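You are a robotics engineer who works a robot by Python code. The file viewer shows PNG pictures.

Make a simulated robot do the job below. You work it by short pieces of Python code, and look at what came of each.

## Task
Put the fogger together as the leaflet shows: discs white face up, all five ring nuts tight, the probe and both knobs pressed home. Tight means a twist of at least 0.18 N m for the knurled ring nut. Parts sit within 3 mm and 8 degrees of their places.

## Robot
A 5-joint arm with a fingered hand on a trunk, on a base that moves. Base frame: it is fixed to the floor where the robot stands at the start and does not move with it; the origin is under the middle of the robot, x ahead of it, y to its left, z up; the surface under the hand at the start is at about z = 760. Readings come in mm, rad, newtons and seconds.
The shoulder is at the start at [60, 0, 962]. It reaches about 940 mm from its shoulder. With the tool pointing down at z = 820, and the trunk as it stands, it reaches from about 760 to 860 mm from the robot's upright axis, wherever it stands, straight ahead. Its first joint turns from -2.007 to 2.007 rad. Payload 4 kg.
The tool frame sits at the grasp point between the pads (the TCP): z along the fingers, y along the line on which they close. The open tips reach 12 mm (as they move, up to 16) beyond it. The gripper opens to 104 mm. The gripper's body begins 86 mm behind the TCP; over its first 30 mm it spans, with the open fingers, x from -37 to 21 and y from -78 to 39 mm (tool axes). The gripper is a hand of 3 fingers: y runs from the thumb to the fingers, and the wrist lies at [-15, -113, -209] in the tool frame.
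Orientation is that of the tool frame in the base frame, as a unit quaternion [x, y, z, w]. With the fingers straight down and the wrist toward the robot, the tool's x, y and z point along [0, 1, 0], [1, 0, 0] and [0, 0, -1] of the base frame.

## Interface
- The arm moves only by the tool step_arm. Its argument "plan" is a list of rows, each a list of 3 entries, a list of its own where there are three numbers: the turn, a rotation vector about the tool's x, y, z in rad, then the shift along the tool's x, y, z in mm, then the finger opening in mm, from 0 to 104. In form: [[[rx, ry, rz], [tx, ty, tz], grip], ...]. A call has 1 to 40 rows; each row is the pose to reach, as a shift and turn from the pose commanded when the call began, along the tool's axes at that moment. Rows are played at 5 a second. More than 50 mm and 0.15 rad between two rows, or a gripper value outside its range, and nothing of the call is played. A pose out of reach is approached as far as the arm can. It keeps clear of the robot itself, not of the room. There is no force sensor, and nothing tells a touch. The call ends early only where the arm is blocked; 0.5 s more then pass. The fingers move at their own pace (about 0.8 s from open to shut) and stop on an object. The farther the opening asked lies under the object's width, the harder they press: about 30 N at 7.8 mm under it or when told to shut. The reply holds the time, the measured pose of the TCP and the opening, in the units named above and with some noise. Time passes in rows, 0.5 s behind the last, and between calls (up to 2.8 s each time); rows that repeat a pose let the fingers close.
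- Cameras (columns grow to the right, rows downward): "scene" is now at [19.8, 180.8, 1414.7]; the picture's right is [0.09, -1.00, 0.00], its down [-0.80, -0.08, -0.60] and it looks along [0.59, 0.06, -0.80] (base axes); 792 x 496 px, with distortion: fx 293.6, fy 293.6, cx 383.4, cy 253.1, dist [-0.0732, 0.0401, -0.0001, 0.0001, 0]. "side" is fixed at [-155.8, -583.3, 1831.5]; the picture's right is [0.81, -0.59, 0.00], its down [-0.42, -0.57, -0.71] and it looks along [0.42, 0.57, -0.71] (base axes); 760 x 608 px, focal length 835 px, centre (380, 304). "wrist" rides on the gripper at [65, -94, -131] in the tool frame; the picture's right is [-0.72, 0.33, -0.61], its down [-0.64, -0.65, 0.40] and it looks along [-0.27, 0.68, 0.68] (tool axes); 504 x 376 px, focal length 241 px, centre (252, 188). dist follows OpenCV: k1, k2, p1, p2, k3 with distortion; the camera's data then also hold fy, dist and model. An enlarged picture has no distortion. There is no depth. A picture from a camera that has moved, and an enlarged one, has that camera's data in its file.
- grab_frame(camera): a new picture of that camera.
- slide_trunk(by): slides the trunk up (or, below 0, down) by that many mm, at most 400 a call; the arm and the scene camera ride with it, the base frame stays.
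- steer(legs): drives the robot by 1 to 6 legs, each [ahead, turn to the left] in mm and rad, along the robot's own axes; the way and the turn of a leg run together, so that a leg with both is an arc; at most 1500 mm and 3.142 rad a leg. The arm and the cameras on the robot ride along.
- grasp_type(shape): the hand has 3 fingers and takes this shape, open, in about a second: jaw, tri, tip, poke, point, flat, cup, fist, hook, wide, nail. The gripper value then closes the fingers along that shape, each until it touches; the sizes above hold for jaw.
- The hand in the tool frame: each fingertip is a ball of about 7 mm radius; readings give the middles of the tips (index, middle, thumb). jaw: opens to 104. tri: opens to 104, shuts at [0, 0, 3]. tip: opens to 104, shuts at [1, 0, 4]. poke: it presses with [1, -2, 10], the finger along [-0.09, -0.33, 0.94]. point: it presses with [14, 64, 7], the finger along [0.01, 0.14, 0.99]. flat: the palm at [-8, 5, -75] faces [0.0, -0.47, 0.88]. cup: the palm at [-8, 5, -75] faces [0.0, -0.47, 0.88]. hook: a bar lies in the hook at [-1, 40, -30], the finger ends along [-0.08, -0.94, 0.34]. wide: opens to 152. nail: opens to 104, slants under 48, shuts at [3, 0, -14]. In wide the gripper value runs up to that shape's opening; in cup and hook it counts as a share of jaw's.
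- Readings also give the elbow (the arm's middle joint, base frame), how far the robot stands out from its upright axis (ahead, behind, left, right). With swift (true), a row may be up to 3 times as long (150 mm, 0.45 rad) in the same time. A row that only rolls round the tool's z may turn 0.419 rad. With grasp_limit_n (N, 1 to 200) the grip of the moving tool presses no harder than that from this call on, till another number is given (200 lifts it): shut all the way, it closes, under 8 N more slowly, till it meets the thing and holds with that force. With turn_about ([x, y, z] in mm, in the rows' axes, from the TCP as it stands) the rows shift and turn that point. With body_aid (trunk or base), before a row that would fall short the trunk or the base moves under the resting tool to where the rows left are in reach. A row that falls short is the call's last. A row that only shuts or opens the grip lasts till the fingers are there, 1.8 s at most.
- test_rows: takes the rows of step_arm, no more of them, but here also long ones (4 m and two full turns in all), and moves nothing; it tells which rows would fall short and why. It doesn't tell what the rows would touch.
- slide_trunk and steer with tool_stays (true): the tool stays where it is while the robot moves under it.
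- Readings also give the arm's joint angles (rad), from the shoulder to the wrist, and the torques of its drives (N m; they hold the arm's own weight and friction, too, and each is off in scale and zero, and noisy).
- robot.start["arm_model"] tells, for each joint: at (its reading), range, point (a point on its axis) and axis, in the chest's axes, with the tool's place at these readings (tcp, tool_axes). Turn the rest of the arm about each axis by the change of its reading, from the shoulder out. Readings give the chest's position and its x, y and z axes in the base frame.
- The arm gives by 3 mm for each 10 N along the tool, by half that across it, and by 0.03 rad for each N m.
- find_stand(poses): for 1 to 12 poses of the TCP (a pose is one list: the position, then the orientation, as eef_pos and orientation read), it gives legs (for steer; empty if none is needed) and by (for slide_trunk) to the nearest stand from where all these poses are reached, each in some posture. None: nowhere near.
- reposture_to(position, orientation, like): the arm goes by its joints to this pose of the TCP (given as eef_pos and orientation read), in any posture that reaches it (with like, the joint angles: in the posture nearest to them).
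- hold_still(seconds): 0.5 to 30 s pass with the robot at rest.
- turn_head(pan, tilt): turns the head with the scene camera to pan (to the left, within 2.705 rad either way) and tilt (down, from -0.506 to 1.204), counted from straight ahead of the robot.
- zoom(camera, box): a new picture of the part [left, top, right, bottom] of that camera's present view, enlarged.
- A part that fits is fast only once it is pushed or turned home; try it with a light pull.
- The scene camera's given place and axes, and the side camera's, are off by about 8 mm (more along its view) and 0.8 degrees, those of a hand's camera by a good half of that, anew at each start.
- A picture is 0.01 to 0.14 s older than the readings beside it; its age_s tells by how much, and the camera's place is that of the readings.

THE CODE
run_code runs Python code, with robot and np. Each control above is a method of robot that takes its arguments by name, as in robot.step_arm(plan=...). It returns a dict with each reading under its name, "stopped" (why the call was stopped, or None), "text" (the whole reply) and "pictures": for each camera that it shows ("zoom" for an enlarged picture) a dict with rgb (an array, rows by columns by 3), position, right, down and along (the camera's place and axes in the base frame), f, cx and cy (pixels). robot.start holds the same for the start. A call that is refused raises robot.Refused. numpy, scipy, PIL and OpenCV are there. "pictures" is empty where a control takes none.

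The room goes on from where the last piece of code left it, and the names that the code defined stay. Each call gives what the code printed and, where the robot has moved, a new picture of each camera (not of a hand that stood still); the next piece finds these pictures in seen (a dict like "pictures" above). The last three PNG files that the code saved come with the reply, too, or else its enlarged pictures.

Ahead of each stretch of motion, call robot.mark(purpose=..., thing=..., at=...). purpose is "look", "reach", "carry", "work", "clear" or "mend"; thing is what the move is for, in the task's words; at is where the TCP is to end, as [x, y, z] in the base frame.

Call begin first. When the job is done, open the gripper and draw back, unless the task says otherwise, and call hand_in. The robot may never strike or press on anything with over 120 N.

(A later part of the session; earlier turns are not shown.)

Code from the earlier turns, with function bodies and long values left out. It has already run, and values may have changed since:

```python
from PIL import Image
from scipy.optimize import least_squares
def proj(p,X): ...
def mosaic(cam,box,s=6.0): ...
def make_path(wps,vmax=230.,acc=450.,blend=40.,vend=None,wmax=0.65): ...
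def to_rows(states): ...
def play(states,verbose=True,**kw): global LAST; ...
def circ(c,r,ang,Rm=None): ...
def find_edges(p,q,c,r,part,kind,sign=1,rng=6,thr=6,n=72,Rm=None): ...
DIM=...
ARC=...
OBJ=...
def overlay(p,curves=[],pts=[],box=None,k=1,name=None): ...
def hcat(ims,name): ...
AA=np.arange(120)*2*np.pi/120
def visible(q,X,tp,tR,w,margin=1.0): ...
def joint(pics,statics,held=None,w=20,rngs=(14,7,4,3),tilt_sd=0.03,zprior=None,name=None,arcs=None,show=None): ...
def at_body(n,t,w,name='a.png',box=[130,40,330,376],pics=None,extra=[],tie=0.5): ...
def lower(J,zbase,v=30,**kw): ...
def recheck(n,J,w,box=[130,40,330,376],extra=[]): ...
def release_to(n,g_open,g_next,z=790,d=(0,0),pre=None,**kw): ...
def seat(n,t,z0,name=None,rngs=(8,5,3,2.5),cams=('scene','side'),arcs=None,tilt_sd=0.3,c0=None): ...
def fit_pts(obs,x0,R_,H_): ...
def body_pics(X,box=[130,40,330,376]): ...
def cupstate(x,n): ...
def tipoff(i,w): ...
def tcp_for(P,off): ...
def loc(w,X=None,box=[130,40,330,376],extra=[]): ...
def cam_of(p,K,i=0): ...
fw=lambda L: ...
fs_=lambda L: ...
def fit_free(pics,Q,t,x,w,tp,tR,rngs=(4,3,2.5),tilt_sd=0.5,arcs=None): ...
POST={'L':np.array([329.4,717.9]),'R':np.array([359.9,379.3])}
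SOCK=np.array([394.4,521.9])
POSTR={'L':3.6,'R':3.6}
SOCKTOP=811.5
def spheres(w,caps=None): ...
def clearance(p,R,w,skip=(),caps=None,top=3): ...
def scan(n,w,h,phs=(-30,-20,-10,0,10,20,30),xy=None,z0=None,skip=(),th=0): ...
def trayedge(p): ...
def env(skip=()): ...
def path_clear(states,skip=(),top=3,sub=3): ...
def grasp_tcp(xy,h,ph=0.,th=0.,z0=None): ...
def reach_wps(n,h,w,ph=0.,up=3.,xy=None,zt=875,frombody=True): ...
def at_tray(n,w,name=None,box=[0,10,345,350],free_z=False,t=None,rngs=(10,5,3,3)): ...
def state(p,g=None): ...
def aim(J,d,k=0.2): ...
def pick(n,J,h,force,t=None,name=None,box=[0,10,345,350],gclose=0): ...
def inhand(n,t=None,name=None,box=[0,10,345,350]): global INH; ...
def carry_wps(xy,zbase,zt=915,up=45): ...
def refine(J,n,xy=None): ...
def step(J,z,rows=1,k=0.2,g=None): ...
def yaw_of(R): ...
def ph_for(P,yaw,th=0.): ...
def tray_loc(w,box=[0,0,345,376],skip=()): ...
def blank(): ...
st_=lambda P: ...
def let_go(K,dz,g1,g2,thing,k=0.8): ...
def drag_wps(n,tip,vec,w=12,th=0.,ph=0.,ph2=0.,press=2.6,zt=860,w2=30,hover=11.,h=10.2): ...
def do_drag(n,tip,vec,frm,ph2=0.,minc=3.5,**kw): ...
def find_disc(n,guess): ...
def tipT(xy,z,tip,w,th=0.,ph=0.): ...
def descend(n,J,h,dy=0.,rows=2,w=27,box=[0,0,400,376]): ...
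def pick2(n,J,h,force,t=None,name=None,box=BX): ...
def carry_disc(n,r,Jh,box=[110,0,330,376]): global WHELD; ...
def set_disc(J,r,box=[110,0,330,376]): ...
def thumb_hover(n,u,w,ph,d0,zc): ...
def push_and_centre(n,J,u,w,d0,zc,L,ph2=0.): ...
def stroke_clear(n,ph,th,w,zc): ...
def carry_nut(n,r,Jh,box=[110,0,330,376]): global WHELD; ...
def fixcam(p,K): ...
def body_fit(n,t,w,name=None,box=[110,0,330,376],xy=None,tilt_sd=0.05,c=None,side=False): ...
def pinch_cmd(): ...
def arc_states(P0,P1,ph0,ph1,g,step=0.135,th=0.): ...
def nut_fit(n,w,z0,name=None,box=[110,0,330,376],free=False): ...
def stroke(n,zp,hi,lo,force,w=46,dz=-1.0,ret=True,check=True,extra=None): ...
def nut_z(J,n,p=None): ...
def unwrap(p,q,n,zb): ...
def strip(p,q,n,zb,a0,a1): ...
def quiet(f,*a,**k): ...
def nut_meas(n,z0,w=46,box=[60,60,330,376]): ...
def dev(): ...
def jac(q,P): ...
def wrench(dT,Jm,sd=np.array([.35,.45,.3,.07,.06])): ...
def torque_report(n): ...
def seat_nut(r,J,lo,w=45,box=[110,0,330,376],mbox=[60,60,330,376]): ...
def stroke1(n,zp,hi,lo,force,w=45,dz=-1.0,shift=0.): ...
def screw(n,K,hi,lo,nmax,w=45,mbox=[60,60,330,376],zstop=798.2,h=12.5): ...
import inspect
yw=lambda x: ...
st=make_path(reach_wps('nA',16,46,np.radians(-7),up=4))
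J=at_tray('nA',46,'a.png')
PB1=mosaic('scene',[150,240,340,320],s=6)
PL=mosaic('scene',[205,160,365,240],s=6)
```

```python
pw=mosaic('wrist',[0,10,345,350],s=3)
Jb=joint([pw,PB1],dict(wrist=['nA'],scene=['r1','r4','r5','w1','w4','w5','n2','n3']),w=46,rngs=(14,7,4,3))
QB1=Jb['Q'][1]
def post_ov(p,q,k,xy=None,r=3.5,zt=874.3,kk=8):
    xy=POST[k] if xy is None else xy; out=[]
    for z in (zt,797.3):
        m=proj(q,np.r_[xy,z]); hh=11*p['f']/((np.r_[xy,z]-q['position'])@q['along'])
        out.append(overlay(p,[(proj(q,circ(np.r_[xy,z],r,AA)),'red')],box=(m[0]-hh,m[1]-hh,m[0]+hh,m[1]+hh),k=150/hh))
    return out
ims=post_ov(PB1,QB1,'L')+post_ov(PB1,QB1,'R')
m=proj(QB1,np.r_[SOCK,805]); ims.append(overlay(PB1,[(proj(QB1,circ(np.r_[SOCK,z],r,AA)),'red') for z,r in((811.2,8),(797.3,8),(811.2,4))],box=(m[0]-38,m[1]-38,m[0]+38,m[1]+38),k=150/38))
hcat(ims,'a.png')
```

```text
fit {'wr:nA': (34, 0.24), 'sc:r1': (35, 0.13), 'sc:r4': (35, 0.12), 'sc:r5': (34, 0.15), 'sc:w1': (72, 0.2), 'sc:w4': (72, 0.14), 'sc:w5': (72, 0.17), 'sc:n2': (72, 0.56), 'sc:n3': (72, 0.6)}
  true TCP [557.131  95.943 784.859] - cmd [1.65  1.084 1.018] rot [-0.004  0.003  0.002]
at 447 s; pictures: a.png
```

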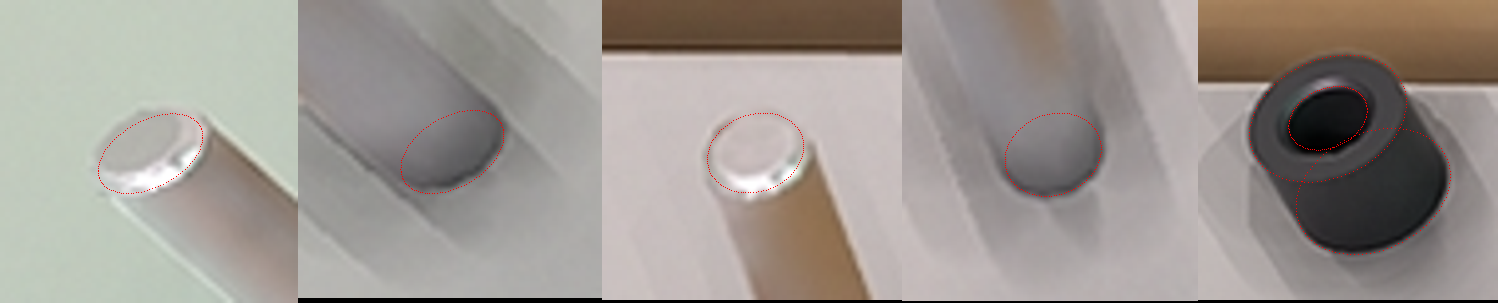

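```python
POSTR={'L':4.0,'R':4.0}
Jh=pick('nA',J,16,10,name='a.png')
```

```text
n=2 t=448.7 cmd=[554.292  94.546 779.858] err=[0.508 0.354 1.242] rot=[-0.004  0.004  0.004] w=33.0 tips=[-0.4, 22.1, 4.3],[-0.1, -24.0, 3.3] tq=[0.75, -13.61, 3.12, -5.66, -0.04, -0.96, 0.18] chest=961.7
  fit {'wr:H': (34, 0.25), 'si:H': (27, 0.3), 'sc:H': (26, 0.25)}
  true TCP [555.858  95.856 780.209] - cmd [1.567 1.309 0.35 ] rot [-0.006  0.002  0.002]
  held [555.652  95.848 764.713] +- [0.624 0.396 0.655] tilt [ 0.009 -0.012] +- [0.02  0.025] in tool [-1.93  -0.291 15.373]
  grip: lateral -0.66 h 15.55
at 449 s; pictures: scene, wrist, side, a.png
```

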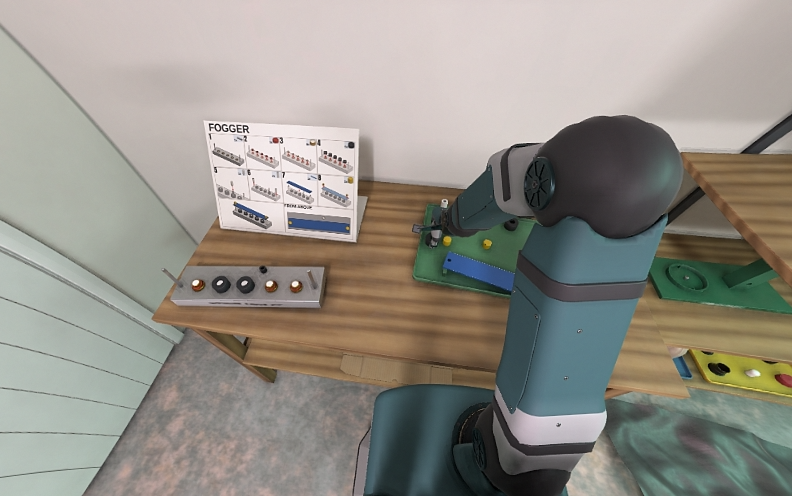

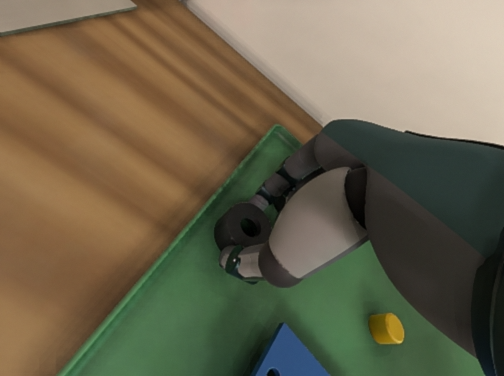

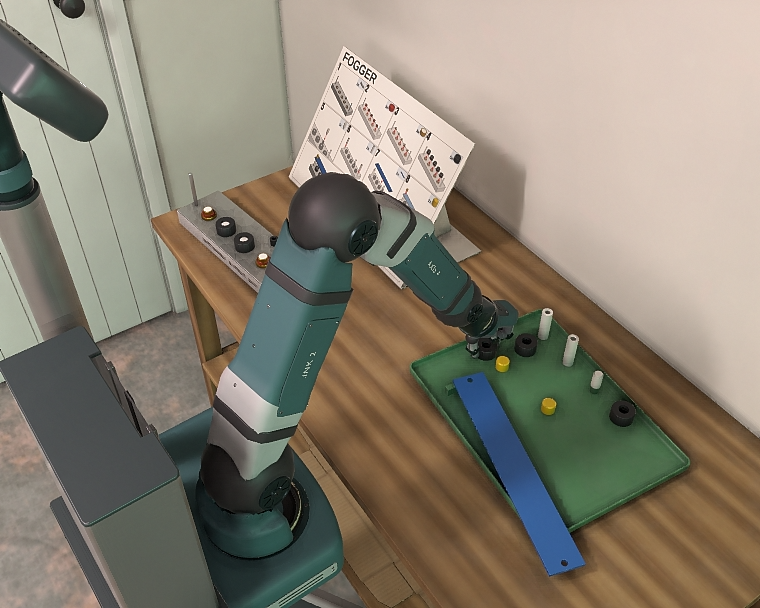

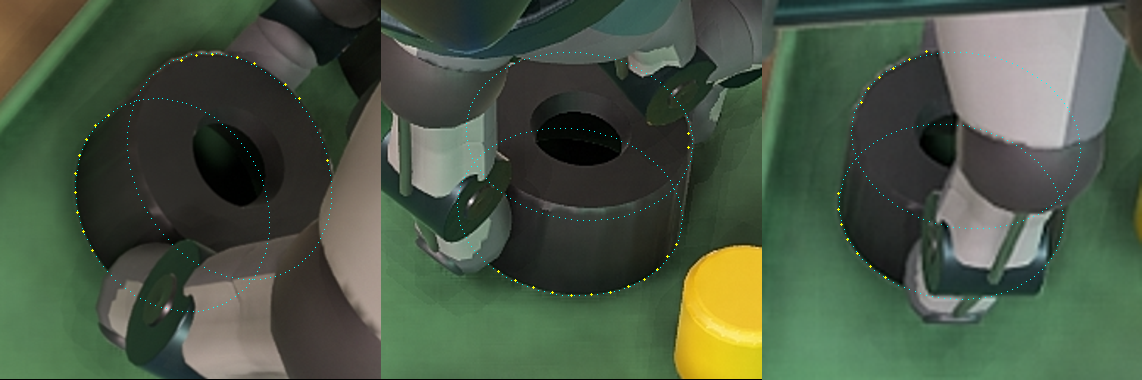

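```python
STAT=['r1','r4','w1','w4','n2','n3']
J=carry_nut('nA','r5',Jh)
```

```text
[(14.0, 'R', 10), (18.7, 'nB', 1), (21.4, 'rimL', 0)]
n=18 t=452.7 cmd=[355.359 424.76  825.494] err=[ 0.341  1.74  -0.294] rot=[ 0.004 -0.002 -0.003] w=32.0 tips=[-0.4, 22.1, 4.3],[-0.1, -24.0, 3.3] tq=[1.09, -13.7, 3.18, -6.59, 0.05, -0.93, 0.23] chest=961.7
  fit {'wr:r1': (35, 0.42), 'wr:r4': (35, 0.12), 'wr:w1': (72, 0.12), 'wr:w4': (72, 0.1), 'wr:n2': (66, 1.07), 'wr:n3': (66, 0.7)}
  true TCP [356.899 427.372 824.817] - cmd [ 1.541  2.612 -0.677] rot [ 0.003 -0.    -0.005]
  fit {'wr:r1': (35, 0.44), 'wr:r4': (35, 0.13), 'wr:w1': (72, 0.13), 'wr:w4': (72, 0.09), 'wr:n2': (66, 1.04), 'wr:n3': (65, 0.69), 'wr:H': (42, 0.3), 'sc:n2': (15, 0.09), 'sc:n3': (72, 0.29), 'sc:H': (13, 0.23)}
  true TCP [356.988 427.426 824.704] - cmd [ 1.629  2.667 -0.79 ] rot [ 0.003  0.001 -0.005]
  held [356.339 426.786 810.187] +- [0.778 0.514 0.931] tilt [ 0.007 -0.013] +- [0.022 0.034] in tool [-1.791 -0.875 14.408]
  base at [356.828 426.947 809.47 ] => shift [-1.152 -1.818] slip [-0.171 -0.117 -0.282] tilt [ 0.412 -0.734]
at 453 s; pictures: scene, wrist, side, a.png
```

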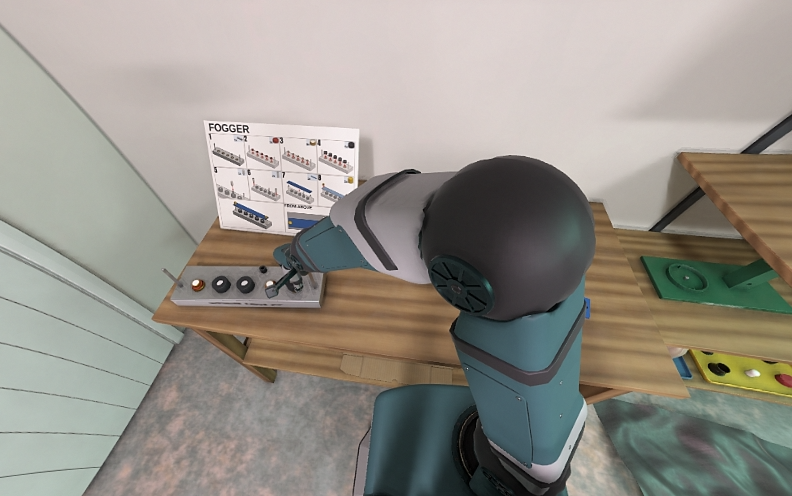

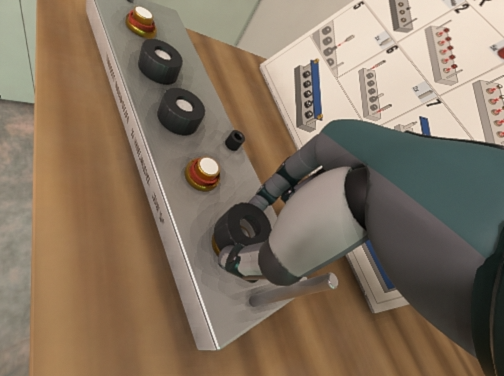

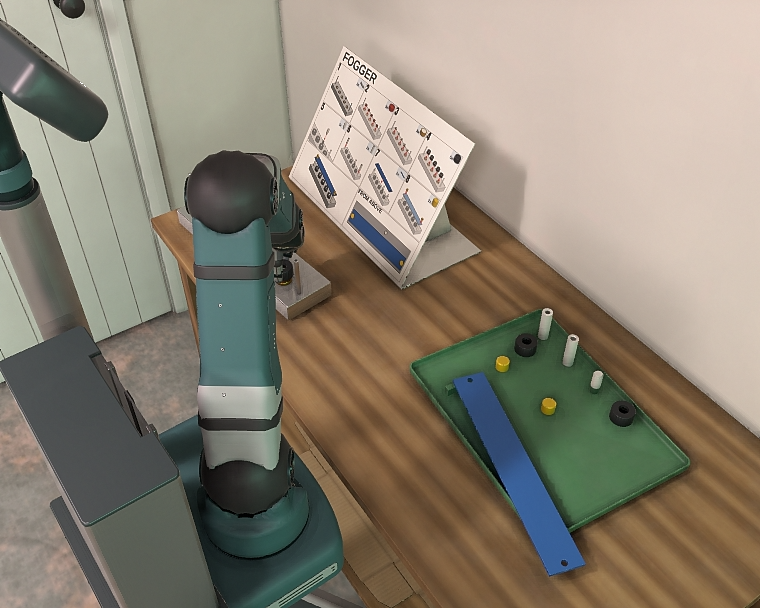

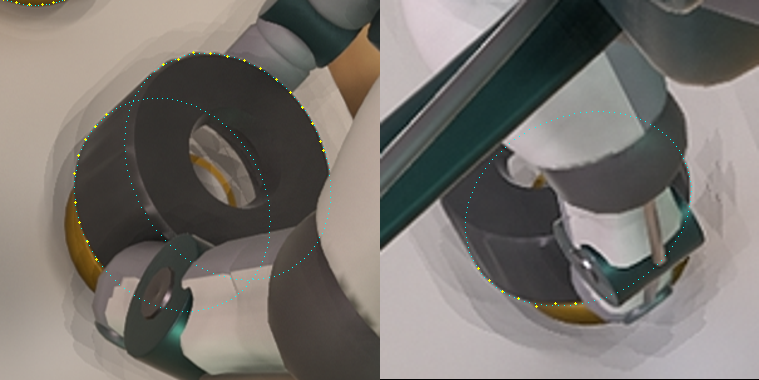

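```python
pm=mosaic('wrist',[110,0,330,376],s=4); PW5=pm
Ka=joint([pm,PB1],dict(wrist=['r1','r4','w1','w4'],scene=['r1','r4','r5','w1','w4','w5']),w=35,rngs=(12,6,3))
def arcres(p,q,n,r,h,part,kind='dark',sg=1,thr=15,tp=None,tR=None,z=None):
    c=np.r_[OBJ[n]['xy'],(OBJ[n]['z'] if z is None else z)]
    e=find_edges(p,q,c+[0,0,h],r,part,kind,sg,4,thr,n=144)
    if p['cam']=='wrist':
        ok=visible(q,circ(c+[0,0,h],r,e['ang']),Ka['tp'],Ka['tR'],35,2.); e={k:v[ok] for k,v in e.items()}
    return c,e
for part,r0,h0 in(('far',18.85,19.09),('near',18.85,0)):
    for pi,(p,q) in enumerate(zip((pm,PB1),Ka['Q'])):
        for n in('n2','n3'):
            c,e=arcres(p,q,n,r0,h0,part)
            f=lambda x: np.sum((proj(q,circ(c+[x[2],x[3],x[1]],x[0],e['ang']))-e['E'])*e['N'],1)
            s=least_squares(lambda x: np.r_[f(x),x[2:]/0.01],[r0,h0,0,0],loss='soft_l1',f_scale=0.3)
            d=c-q['position']; print(part,p['cam'],n,'elev',np.degrees(np.arctan2(-d[2],np.hypot(*d[:2]))).round(),s.x[:2],np.median(np.abs(f(s.x))).round(2),len(e['ang']))
m=proj(Ka['Q'][0],np.r_[OBJ['n3']['xy'],810]); overlay(pm,[(proj(Ka['Q'][0],circ(np.r_[OBJ['n3']['xy'],797.92+h],r,AA)),'red') for r,h in((18.85,19.09),(18.85,0),(8.3,20.3))],box=(m[0]-130,m[1]-130,m[0]+260,m[1]+190),k=3,name='a.png')
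```

```text
fit {'wr:r1': (35, 0.33), 'wr:r4': (35, 0.14), 'wr:w1': (72, 0.15), 'wr:w4': (72, 0.13), 'sc:r1': (35, 0.06), 'sc:r5': (13, 0.16), 'sc:w1': (72, 0.17), 'sc:w5': (12, 0.17)}
  true TCP [356.953 427.369 824.705] - cmd [ 1.595  2.609 -0.789] rot [ 0.002 -0.    -0.005]
far wrist n2 elev 35.0 [18.105 19.841] 0.1 69
far wrist n3 elev 43.0 [18.222 19.623] 0.2 71
far scene n2 elev 49.0 [18.479 19.566] 0.17 74
far scene n3 elev 51.0 [18.66  19.139] 0.2 74
near wrist n2 elev 35.0 [18.824 -0.552] 0.13 70
near wrist n3 elev 43.0 [18.844 -0.607] 0.2 69
near scene n2 elev 49.0 [19.    -0.381] 0.05 70
near scene n3 elev 51.0 [18.925 -0.62 ] 0.07 70
at 453 s; pictures: a.png
```

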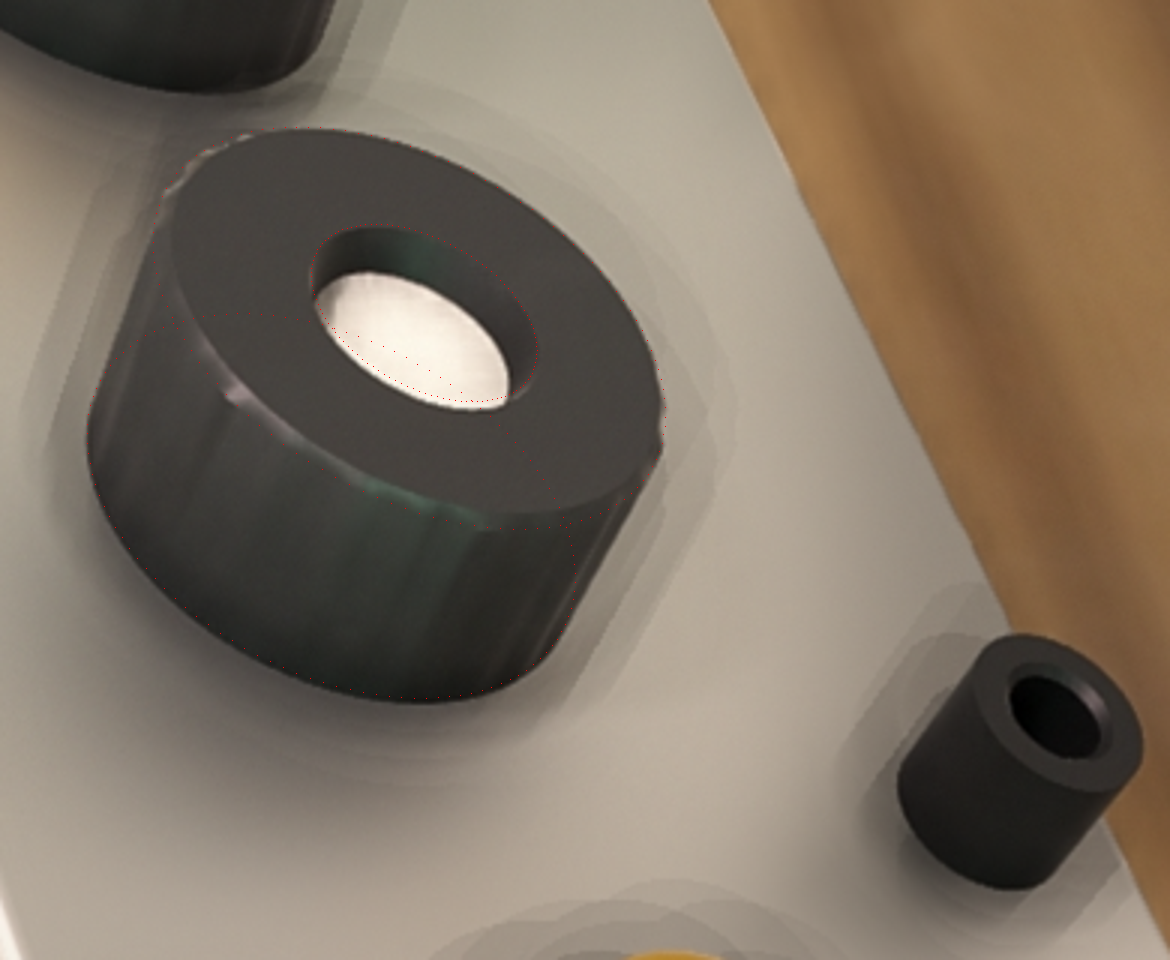

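```python
src=inspect.getsource(find_edges).replace("    if part=='near':","    if part=='farc': ang=ang[cs>0.45]\n    if part=='near':")
import linecache
def redefine(src,tag=[0]):
    tag[0]+=1; fn=f'<redef{tag[0]}>'; linecache.cache[fn]=(len(src),None,src.splitlines(True),fn); exec(compile(src,fn,'exec'),globals())
redefine(src)
OBJ['sock']=dict(t='sock',xy=SOCK.copy(),z=797.3)
for part,r0,h0,ns in(('farc',18.1,19.8,('n2','n3')),('far',8,13.9,('sock',)),('near',8,0,('sock',))):
    for pi,(p,q) in enumerate(zip((pm,PB1),Ka['Q'])):
        for n in ns:
            c,e=arcres(p,q,n,r0,h0,part)
            f=lambda x: np.sum((proj(q,circ(c+[x[2],x[3],x[1]],x[0],e['ang']))-e['E'])*e['N'],1)
            s=least_squares(lambda x: np.r_[f(x),x[2:]/0.01,(x[0]-(18 if n!='sock' else 8))/0.01],[r0,h0,0,0],loss='soft_l1',f_scale=0.3)
            print(part,p['cam'],n,s.x[:2],np.median(np.abs(f(s.x))).round(2),len(e['ang']))
# socket position from both views
ED=[(q,arcres(p,q,'sock',8,h,part)[1],j) for p,q in zip((pm,PB1),Ka['Q']) for j,(part,h) in enumerate((('near',0),('far',13.9)))]
f=lambda x: np.concatenate([np.sum((proj(q,circ(np.r_[x[:2],797.3+j*x[3]],x[2],e['ang']))-e['E'])*e['N'],1) for q,e,j in ED])
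s=least_squares(f,np.r_[SOCK,8,13.9],loss='soft_l1',f_scale=0.3); print(s.x,np.median(np.abs(s.fun)))
SK=s.x
hcat(post_ov(pm,Ka['Q'][0],'R',r=4),'a.png')
```

```text
farc wrist n2 [18.    19.921] 0.07 50
farc wrist n3 [18.    19.826] 0.15 51
farc scene n2 [18.   20.19] 0.06 51
farc scene n3 [18.    20.052] 0.07 51
far wrist sock [ 8.   13.84] 0.23 75
far scene sock [ 8.    14.038] 0.16 73
near wrist sock [7.999 0.144] 0.22 69
near scene sock [7.999 0.103] 0.1 70
[394.351 522.041   7.916  13.901] 0.11194677998818373
at 453 s; pictures: a.png
```

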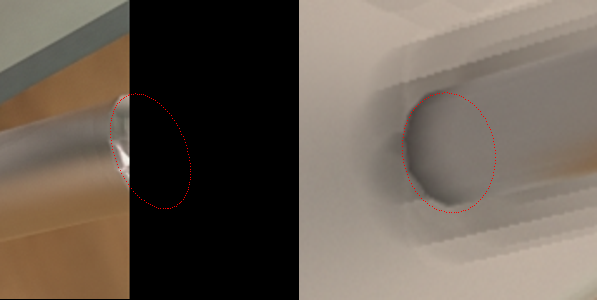

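```python
DIM.update(nsR=18.0,nsH=19.95,nsB=-0.57,nsRb=18.88,sockR=7.92,sockH=13.9)
SOCK=SK[:2].copy(); OBJ['sock']['xy']=SOCK.copy(); SOCKTOP=811.25
ARC['nuts']=[('nsR','nsH','farc','dark',1,15),('nsRb','nsB','near','dark',1,15)]
ARC['sock']=[('sockR','sockH','far','dark',1,15),('sockR','zero','near','dark',1,15)]
OBJ['n2']['t']=OBJ['n3']['t']='nuts'
STAT=['r1','r4','w1','w4','n2','n3','sock']
J=body_fit('r5','nut',35)
K=seat_nut('r5',J,-25,w=44)
```

```text
fit {'wr:r1': (35, 0.3), 'wr:r4': (35, 0.1), 'wr:w1': (72, 0.2), 'wr:w4': (72, 0.13), 'wr:n2': (60, 0.18), 'wr:n3': (60, 0.18), 'wr:sock': (72, 0.07)}
  true TCP [356.758 427.257 825.018] - cmd [ 1.399  2.498 -0.476] rot [ 0.003 -0.001 -0.005]
  fit {'wr:r1': (35, 0.31), 'wr:r4': (35, 0.09), 'wr:w1': (72, 0.19), 'wr:w4': (72, 0.12), 'wr:n2': (60, 0.18), 'wr:n3': (60, 0.18), 'wr:sock': (72, 0.09), 'wr:H': (42, 0.31), 'sc:n2': (15, 0.08), 'sc:n3': (60, 0.13), 'sc:sock': (71, 0.17), 'sc:H': (13, 0.19)}
  true TCP [356.76  427.258 825.031] - cmd [ 1.402  2.498 -0.463] rot [ 0.003 -0.001 -0.004]
  held [356.103 426.587 810.548] +- [0.768 0.498 0.902] tilt [ 0.007 -0.015] +- [0.021 0.034] in tool [-1.783 -0.903 14.375]
  base at [356.612 426.754 809.803] => shift [-0.936 -1.625] slip [-0.175 -0.127 -0.289] tilt [ 0.39  -0.882]
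n=1 t=453.2 cmd=[354.603 423.514 819.998] err=[ 0.097  0.586 -1.798] rot=[ 0.004 -0.002 -0.003] w=32.5 tips=[-0.4, 22.1, 4.3],[-0.1, -24.0, 3.3] tq=[0.97, -12.56, 3.29, -6.09, 0.08, -0.96, 0.14] chest=961.7
  fit {'wr:r1': (34, 0.26), 'wr:r4': (35, 0.15), 'wr:w1': (66, 0.17), 'wr:w4': (72, 0.13), 'wr:n2': (60, 0.16), 'wr:n3': (60, 0.14), 'wr:sock': (72, 0.12)}
  true TCP [356.067 425.762 819.614] - cmd [ 1.464  2.248 -0.384] rot [ 0.002 -0.002 -0.004]
  fit {'wr:r1': (34, 0.27), 'wr:r4': (35, 0.11), 'wr:w1': (66, 0.18), 'wr:w4': (72, 0.11), 'wr:n2': (60, 0.17), 'wr:n3': (60, 0.17), 'wr:sock': (72, 0.08), 'wr:H': (42, 0.31), 'sc:n2': (13, 0.06), 'sc:n3': (60, 0.13), 'sc:sock': (72, 0.17), 'sc:H': (13, 0.27)}
  true TCP [356.107 425.78  819.587] - cmd [ 1.504  2.266 -0.411] rot [ 0.003 -0.001 -0.004]
  held [355.311 424.84  805.529] +- [0.787 0.509 0.927] tilt [ 0.009 -0.023] +- [0.021 0.035] in tool [-1.824 -1.193 13.943]
  base at [356.032 425.073 804.478] => shift [-0.355  0.056] slip [-0.35  -0.218 -0.429] tilt [ 0.496 -1.316]
n=1 t=453.8 cmd=[354.348 423.737 814.729] err=[-0.248  2.063  1.571] rot=[ 0.002 -0.001 -0.002] w=32.8 tips=[-0.4, 22.1, 4.3],[-0.2, -25.2, 2.6] tq=[1.1, -12.03, 2.68, -5.75, 0.12, -0.85, 0.2] chest=961.8
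  fit {'wr:r1': (31, 0.21), 'wr:r4': (35, 0.23), 'wr:w1': (46, 0.19), 'wr:w4': (72, 0.16), 'wr:n2': (60, 0.12), 'wr:n3': (60, 0.12), 'wr:sock': (72, 0.12)}
  true TCP [356.233 425.862 816.231] - cmd [1.885 2.125 1.502] rot [ 0.002 -0.001 -0.003]
  fit {'wr:r1': (30, 0.23), 'wr:r4': (35, 0.17), 'wr:w1': (46, 0.17), 'wr:w4': (72, 0.15), 'wr:n2': (60, 0.14), 'wr:n3': (60, 0.15), 'wr:sock': (72, 0.09), 'wr:H': (42, 0.24), 'sc:w4': (23, 0.29), 'sc:n2': (13, 0.05), 'sc:n3': (60, 0.13), 'sc:sock': (72, 0.16), 'sc:H': (14, 0.15)}
  true TCP [356.291 425.905 816.157] - cmd [1.943 2.168 1.429] rot [ 0.002 -0.001 -0.003]
  held [355.297 424.997 802.102] +- [0.773 0.49  0.907] tilt [ 0.017 -0.011] +- [0.021 0.034] in tool [-1.667 -1.327 13.959]
  base at [356.068 425.247 800.977] => shift [-0.392 -0.119] slip [-0.223 -0.305 -0.342] tilt [ 0.953 -0.604]
n=6 t=456.1 cmd=[354.61  422.526 814.658] err=[-0.11  -0.426  0.642] rot=[-0.001  0.    -0.005] w=42.4 tips=[-0.2, 29.2, 4.1],[-1.0, -28.9, 3.1] tq=[1.32, -11.84, 2.75, -5.15, 0.04, -0.95, 0.26] chest=961.7
  r5: base z 801.52; knurl m=24 amp 0.34; phase24 11.7 deg; pinch off [-1.23  -0.35  10.475]
at 456 s; pictures: scene, wrist, side, b.png
```

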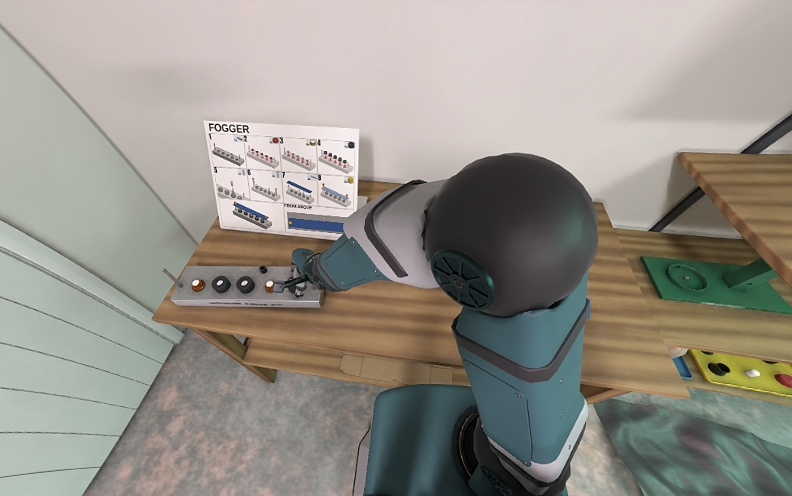

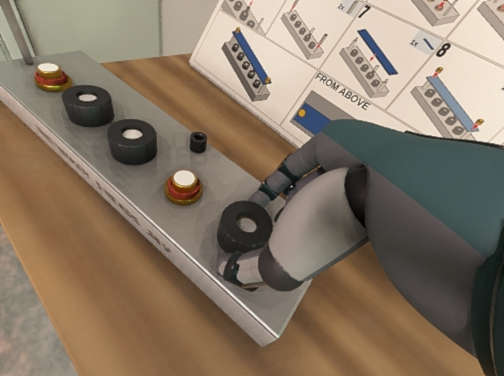

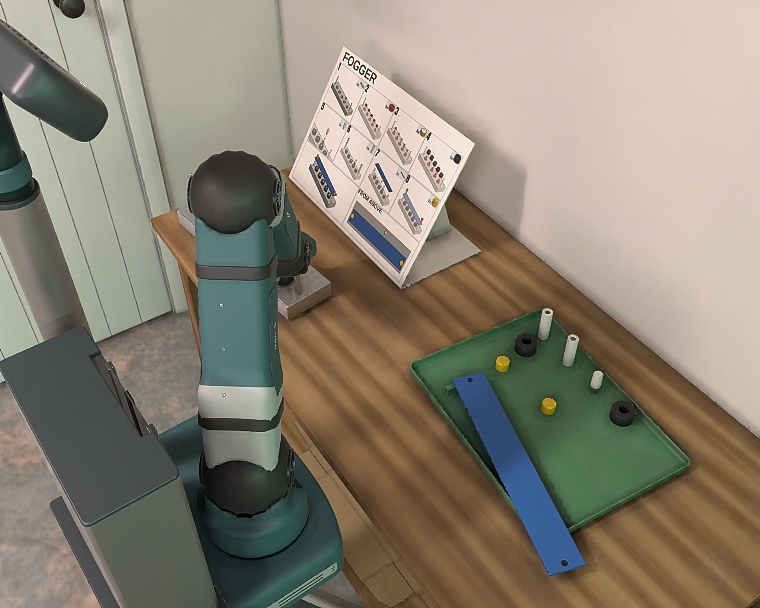

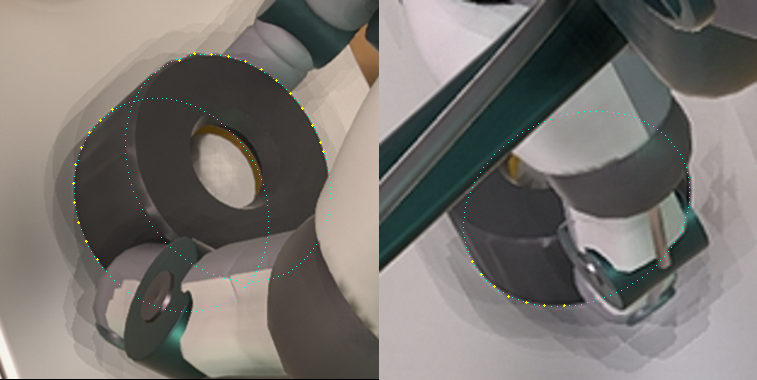

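```python
K=screw('r5',K,25,-27,6,w=44,h=13,mbox=[20,50,330,376])
Image.fromarray(K['p6']['rgb']).save('a.png')
```

```text
r5: base z 801.12; knurl m=24 amp 0.37; phase24 7.1 deg; pinch off [ 0.604 -0.494 12.292]
  r5: base z 800.89; knurl m=24 amp 0.36; phase24 4.1 deg; pinch off [ 0.33  -0.615 11.083]
  r5: base z 800.64; knurl m=24 amp 0.41; phase24 2.3 deg; pinch off [ 0.84  -0.444 11.144]
  r5: base z 800.40; knurl m=24 amp 0.25; phase24 1.2 deg; pinch off [ 0.6    0.074 12.482]
  r5: base z 800.14; knurl m=24 amp 0.37; phase24 1.4 deg; pinch off [ 0.693 -0.261 12.211]
  r5: base z 799.86; knurl m=28 amp 0.30; phase24 0.2 deg; pinch off [ 0.201 -0.091 11.27 ]
at 499 s; pictures: scene, wrist, side, a.png
```

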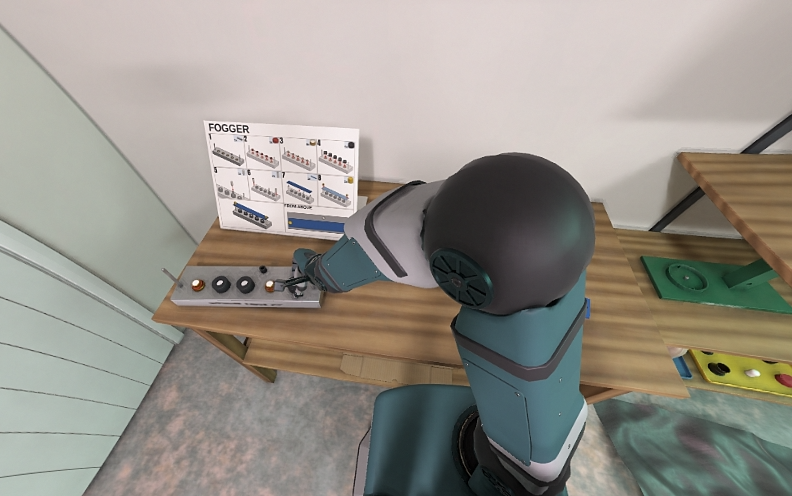

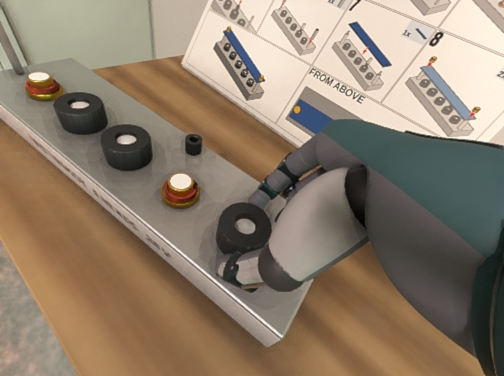

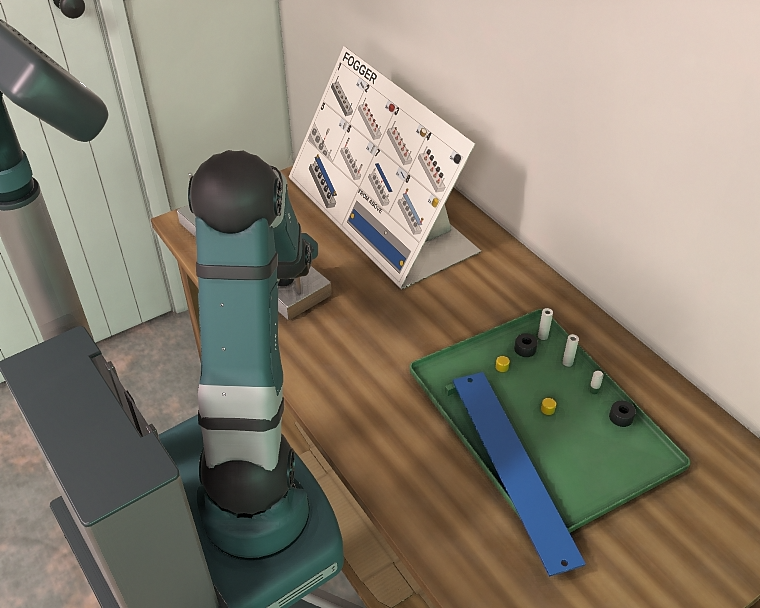

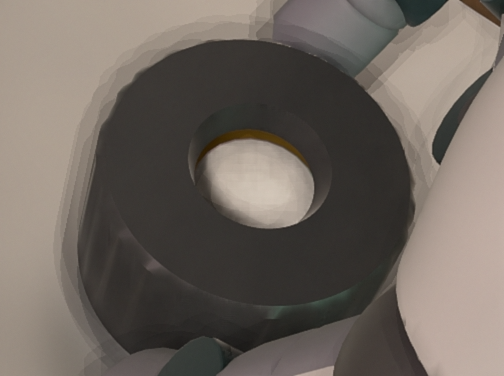

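```python
K=screw('r5',K,25,-27,9,w=44,h=13,mbox=[20,50,330,376])
Image.fromarray(K['p6']['rgb']).save('a.png')
```

```text
r5: base z 799.59; knurl m=22 amp 0.34; phase24 14.9 deg; pinch off [ 1.023 -0.818 12.069]
  r5: base z 799.37; knurl m=24 amp 0.28; phase24 14.7 deg; pinch off [ 0.606  0.184 13.06 ]
  r5: base z 799.12; knurl m=24 amp 0.40; phase24 0.7 deg; pinch off [ 0.309 -0.948 11.751]
  r5: base z 798.92; knurl m=24 amp 0.33; phase24 14.5 deg; pinch off [ 0.351 -0.261 11.871]
  r5: base z 798.64; knurl m=21 amp 0.40; phase24 1.6 deg; pinch off [ 1.166  0.269 11.989]
  r5: base z 798.36; knurl m=27 amp 0.32; phase24 13.8 deg; pinch off [ 0.88  -0.076 11.555]
  r5: base z 798.11; knurl m=24 amp 0.33; phase24 13.4 deg; pinch off [ 0.41  -0.521 12.284]
  near the seat
at 549 s; pictures: scene, wrist, side, a.png
```

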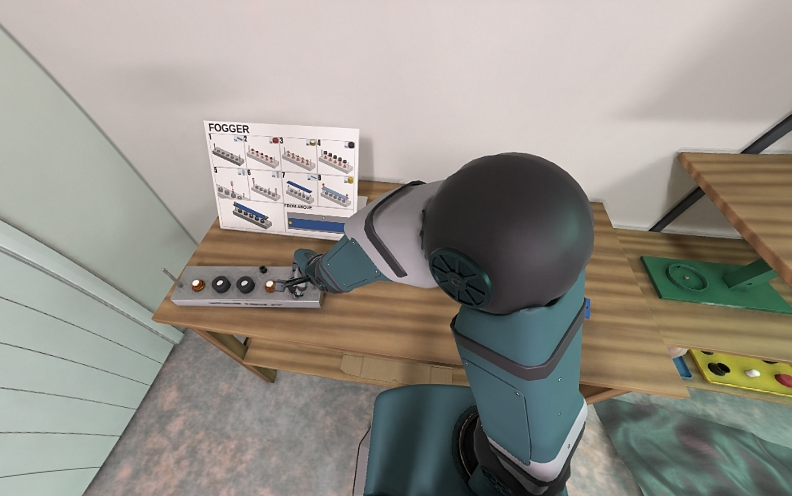

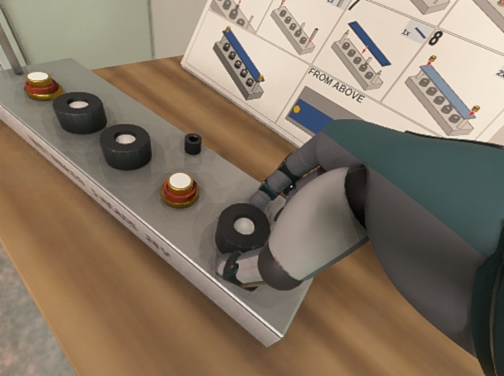

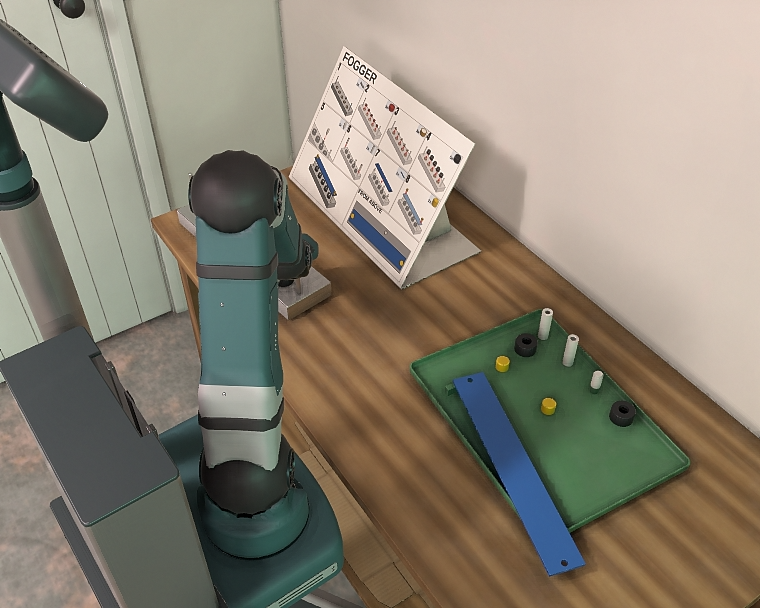

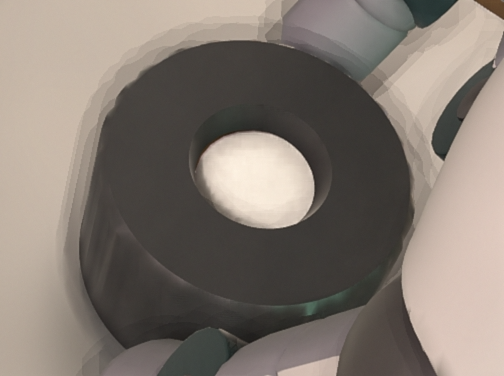

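```python
stroke('r5',K['z']+12.5,25,-25,19,w=44,dz=-0.4,extra=dev); torque_report('r5'); K=nut_meas('r5',K['z'],box=[20,50,330,376])
Image.fromarray(K['p6']['rgb']).save('a.png')
```

```text
n=12 t=555.8 cmd=[355.594 422.963 812.99 ] err=[-0.494  1.037 -0.29 ] rot=[-0.003 -0.002 -0.   ] w=30.0 tips=[-0.7, 22.2, 3.9],[0.1, -24.2, 2.6] tq=[2.18, -12.51, 3.26, -6.12, 0.06, -1.17, 0.14] chest=961.7
   world rot dev [-0.008 -0.007  0.014] pos [1.397 0.793 0.384] tips [-0.7, 22.2, 3.9] [0.1, -24.2, 2.6]
  stroke: gripped at 30.9 t 556.9
  twist from drives -0.11+-0.11 N m; wrist gave -0.0010 rad (after release -0.0004) -> -0.02 N m; force [-2.211  0.971 -0.491]
  r5: base z 797.84; knurl m=22 amp 0.26; phase24 14.3 deg; pinch off [ 0.736 -0.009 12.769]
at 557 s; pictures: scene, wrist, side, a.png
```

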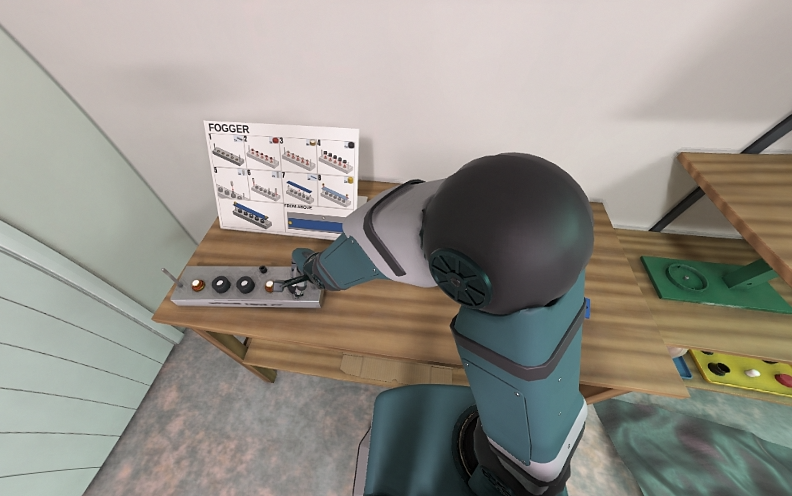

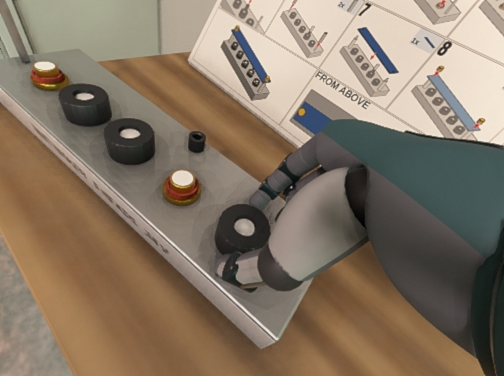

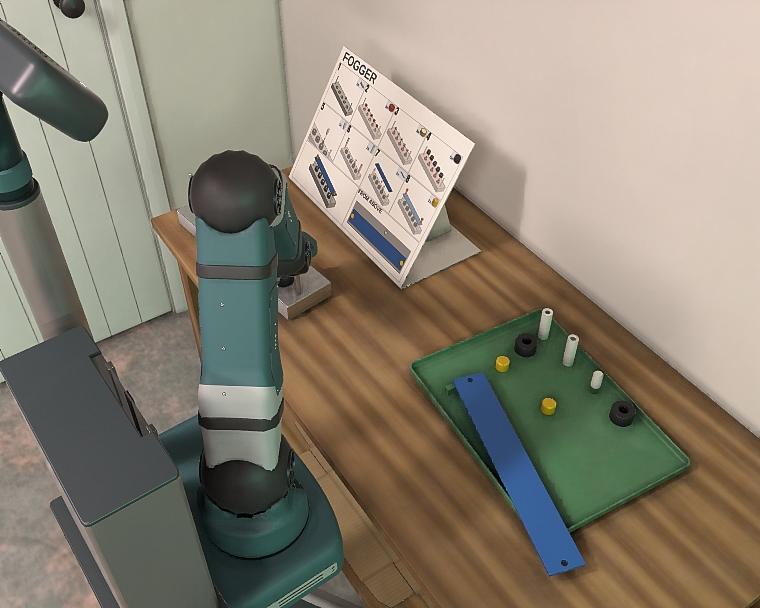

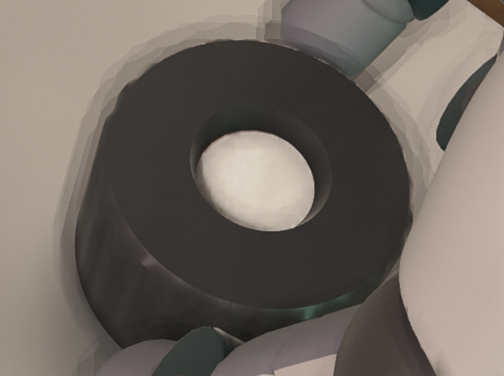

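```python
redefine('''def dev(box=[10,40,330,376]):
    K=quiet(joint,[mosaic('wrist',box,s=3.5)],dict(wrist=STAT),w=33,rngs=(16,8,4,3))
    print('   world rot dev',Rot.from_matrix(K['tR']@CMD['R'].T).as_rotvec(),'pos',K['tp']-CMD['p'],'tips',LAST['fingertips'][0],LAST['fingertips'][2])
''')
stroke('r5',K['z']+12.5,22,-24,19,w=44,dz=-0.3,extra=dev); torque_report('r5'); K=nut_meas('r5',K['z'],box=[20,50,330,376]); dev()
Image.fromarray(K['p6']['rgb']).save('a.png')
```

```text
n=12 t=563.7 cmd=[355.597 423.03  812.843] err=[1.203 0.87  0.157] rot=[ 0.003 -0.002 -0.001] w=29.7 tips=[-0.9, 21.6, 3.8],[-0.6, -23.3, 3.3] tq=[1.49, -12.76, 2.92, -5.18, 0.1, -0.75, 0.21] chest=961.8
   world rot dev [-0.003  0.003  0.002] pos [1.062 1.188 0.479] tips [-0.9, 21.6, 3.8] [-0.6, -23.3, 3.3]
  stroke: gripped at 32.3 t 564.8
  twist from drives 0.01+-0.11 N m; wrist gave 0.0018 rad (after release -0.0013) -> 0.10 N m; force [ 0.038  1.992 -0.997]
  r5: base z 797.74; knurl m=24 amp 0.32; phase24 7.0 deg; pinch off [ 0.24   0.089 11.992]
   world rot dev [-0.003  0.003  0.001] pos [1.235 0.765 0.142] tips [-1.5, 28.6, 4.1] [-0.3, -29.9, 2.5]
at 565 s; pictures: scene, wrist, side, a.png
```

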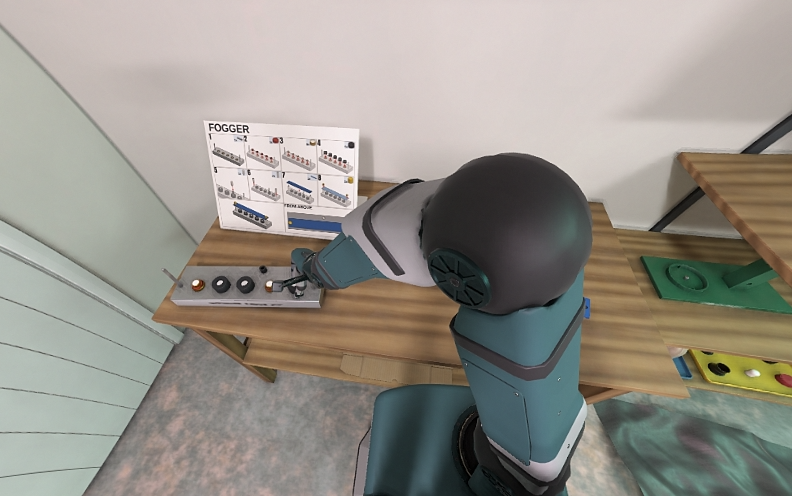

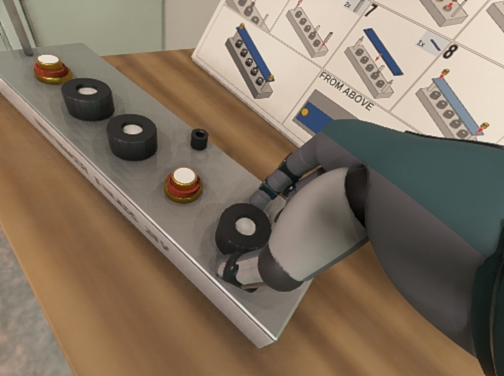

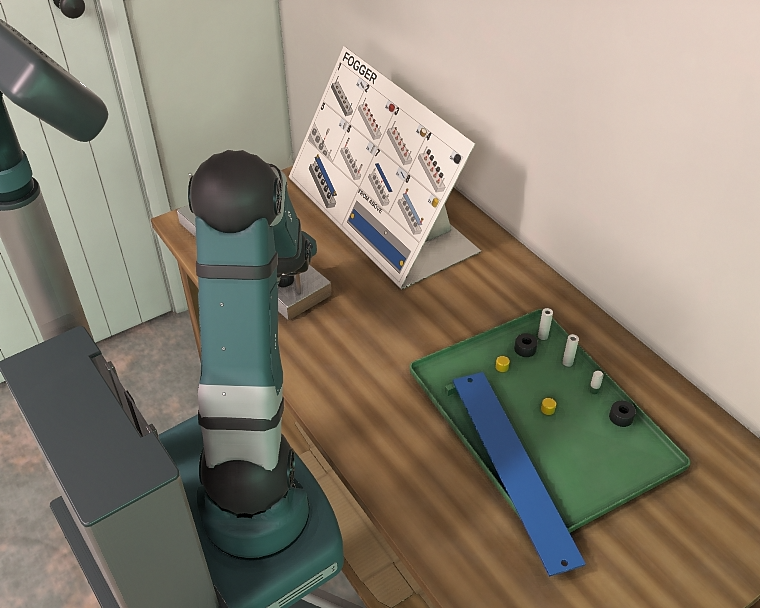

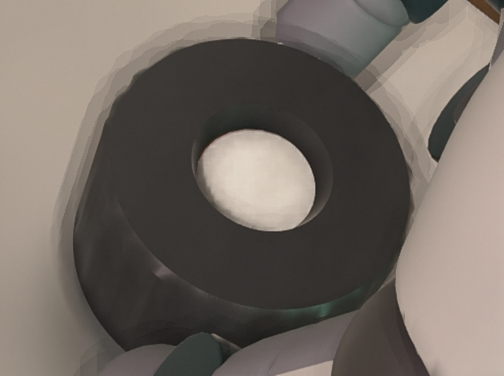

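```python
stroke('r5',K['z']+12.5,20,-24,19,w=44,dz=-0.3,extra=dev); torque_report('r5'); K=nut_meas('r5',K['z'],box=[20,50,330,376]); dev()
Image.fromarray(K['p6']['rgb']).save('a.png')
```

```text
n=11 t=571.1 cmd=[355.597 423.03  812.747] err=[-0.197 -1.53   1.053] rot=[-0.    -0.005 -0.005] w=30.4 tips=[0.6, 22.5, 4.1],[-4.2, -23.0, 2.1] tq=[-1.59, -12.4, 2.58, -6.74, 0.04, -1.45, 0.61] chest=960.7
   world rot dev [-0.009 -0.005  0.015] pos [0.481 0.432 0.545] tips [0.6, 22.5, 4.1] [-4.2, -23.0, 2.1]
  stroke: gripped at 31.7 t 572.2
  twist from drives 0.32+-0.11 N m; wrist gave 0.0048 rad (after release 0.0009) -> 0.13 N m; force [ 2.105 -6.194  1.126]
  r5: base z 797.68; knurl m=28 amp 0.38; phase24 11.9 deg; pinch off [ 1.063 -0.087 11.673]
   world rot dev [ 0.    -0.003  0.002] pos [ 2.044  0.586 -0.153] tips [-0.2, 29.4, 3.6] [-0.2, -31.0, 3.1]
at 572 s; pictures: scene, wrist, side, a.png
```

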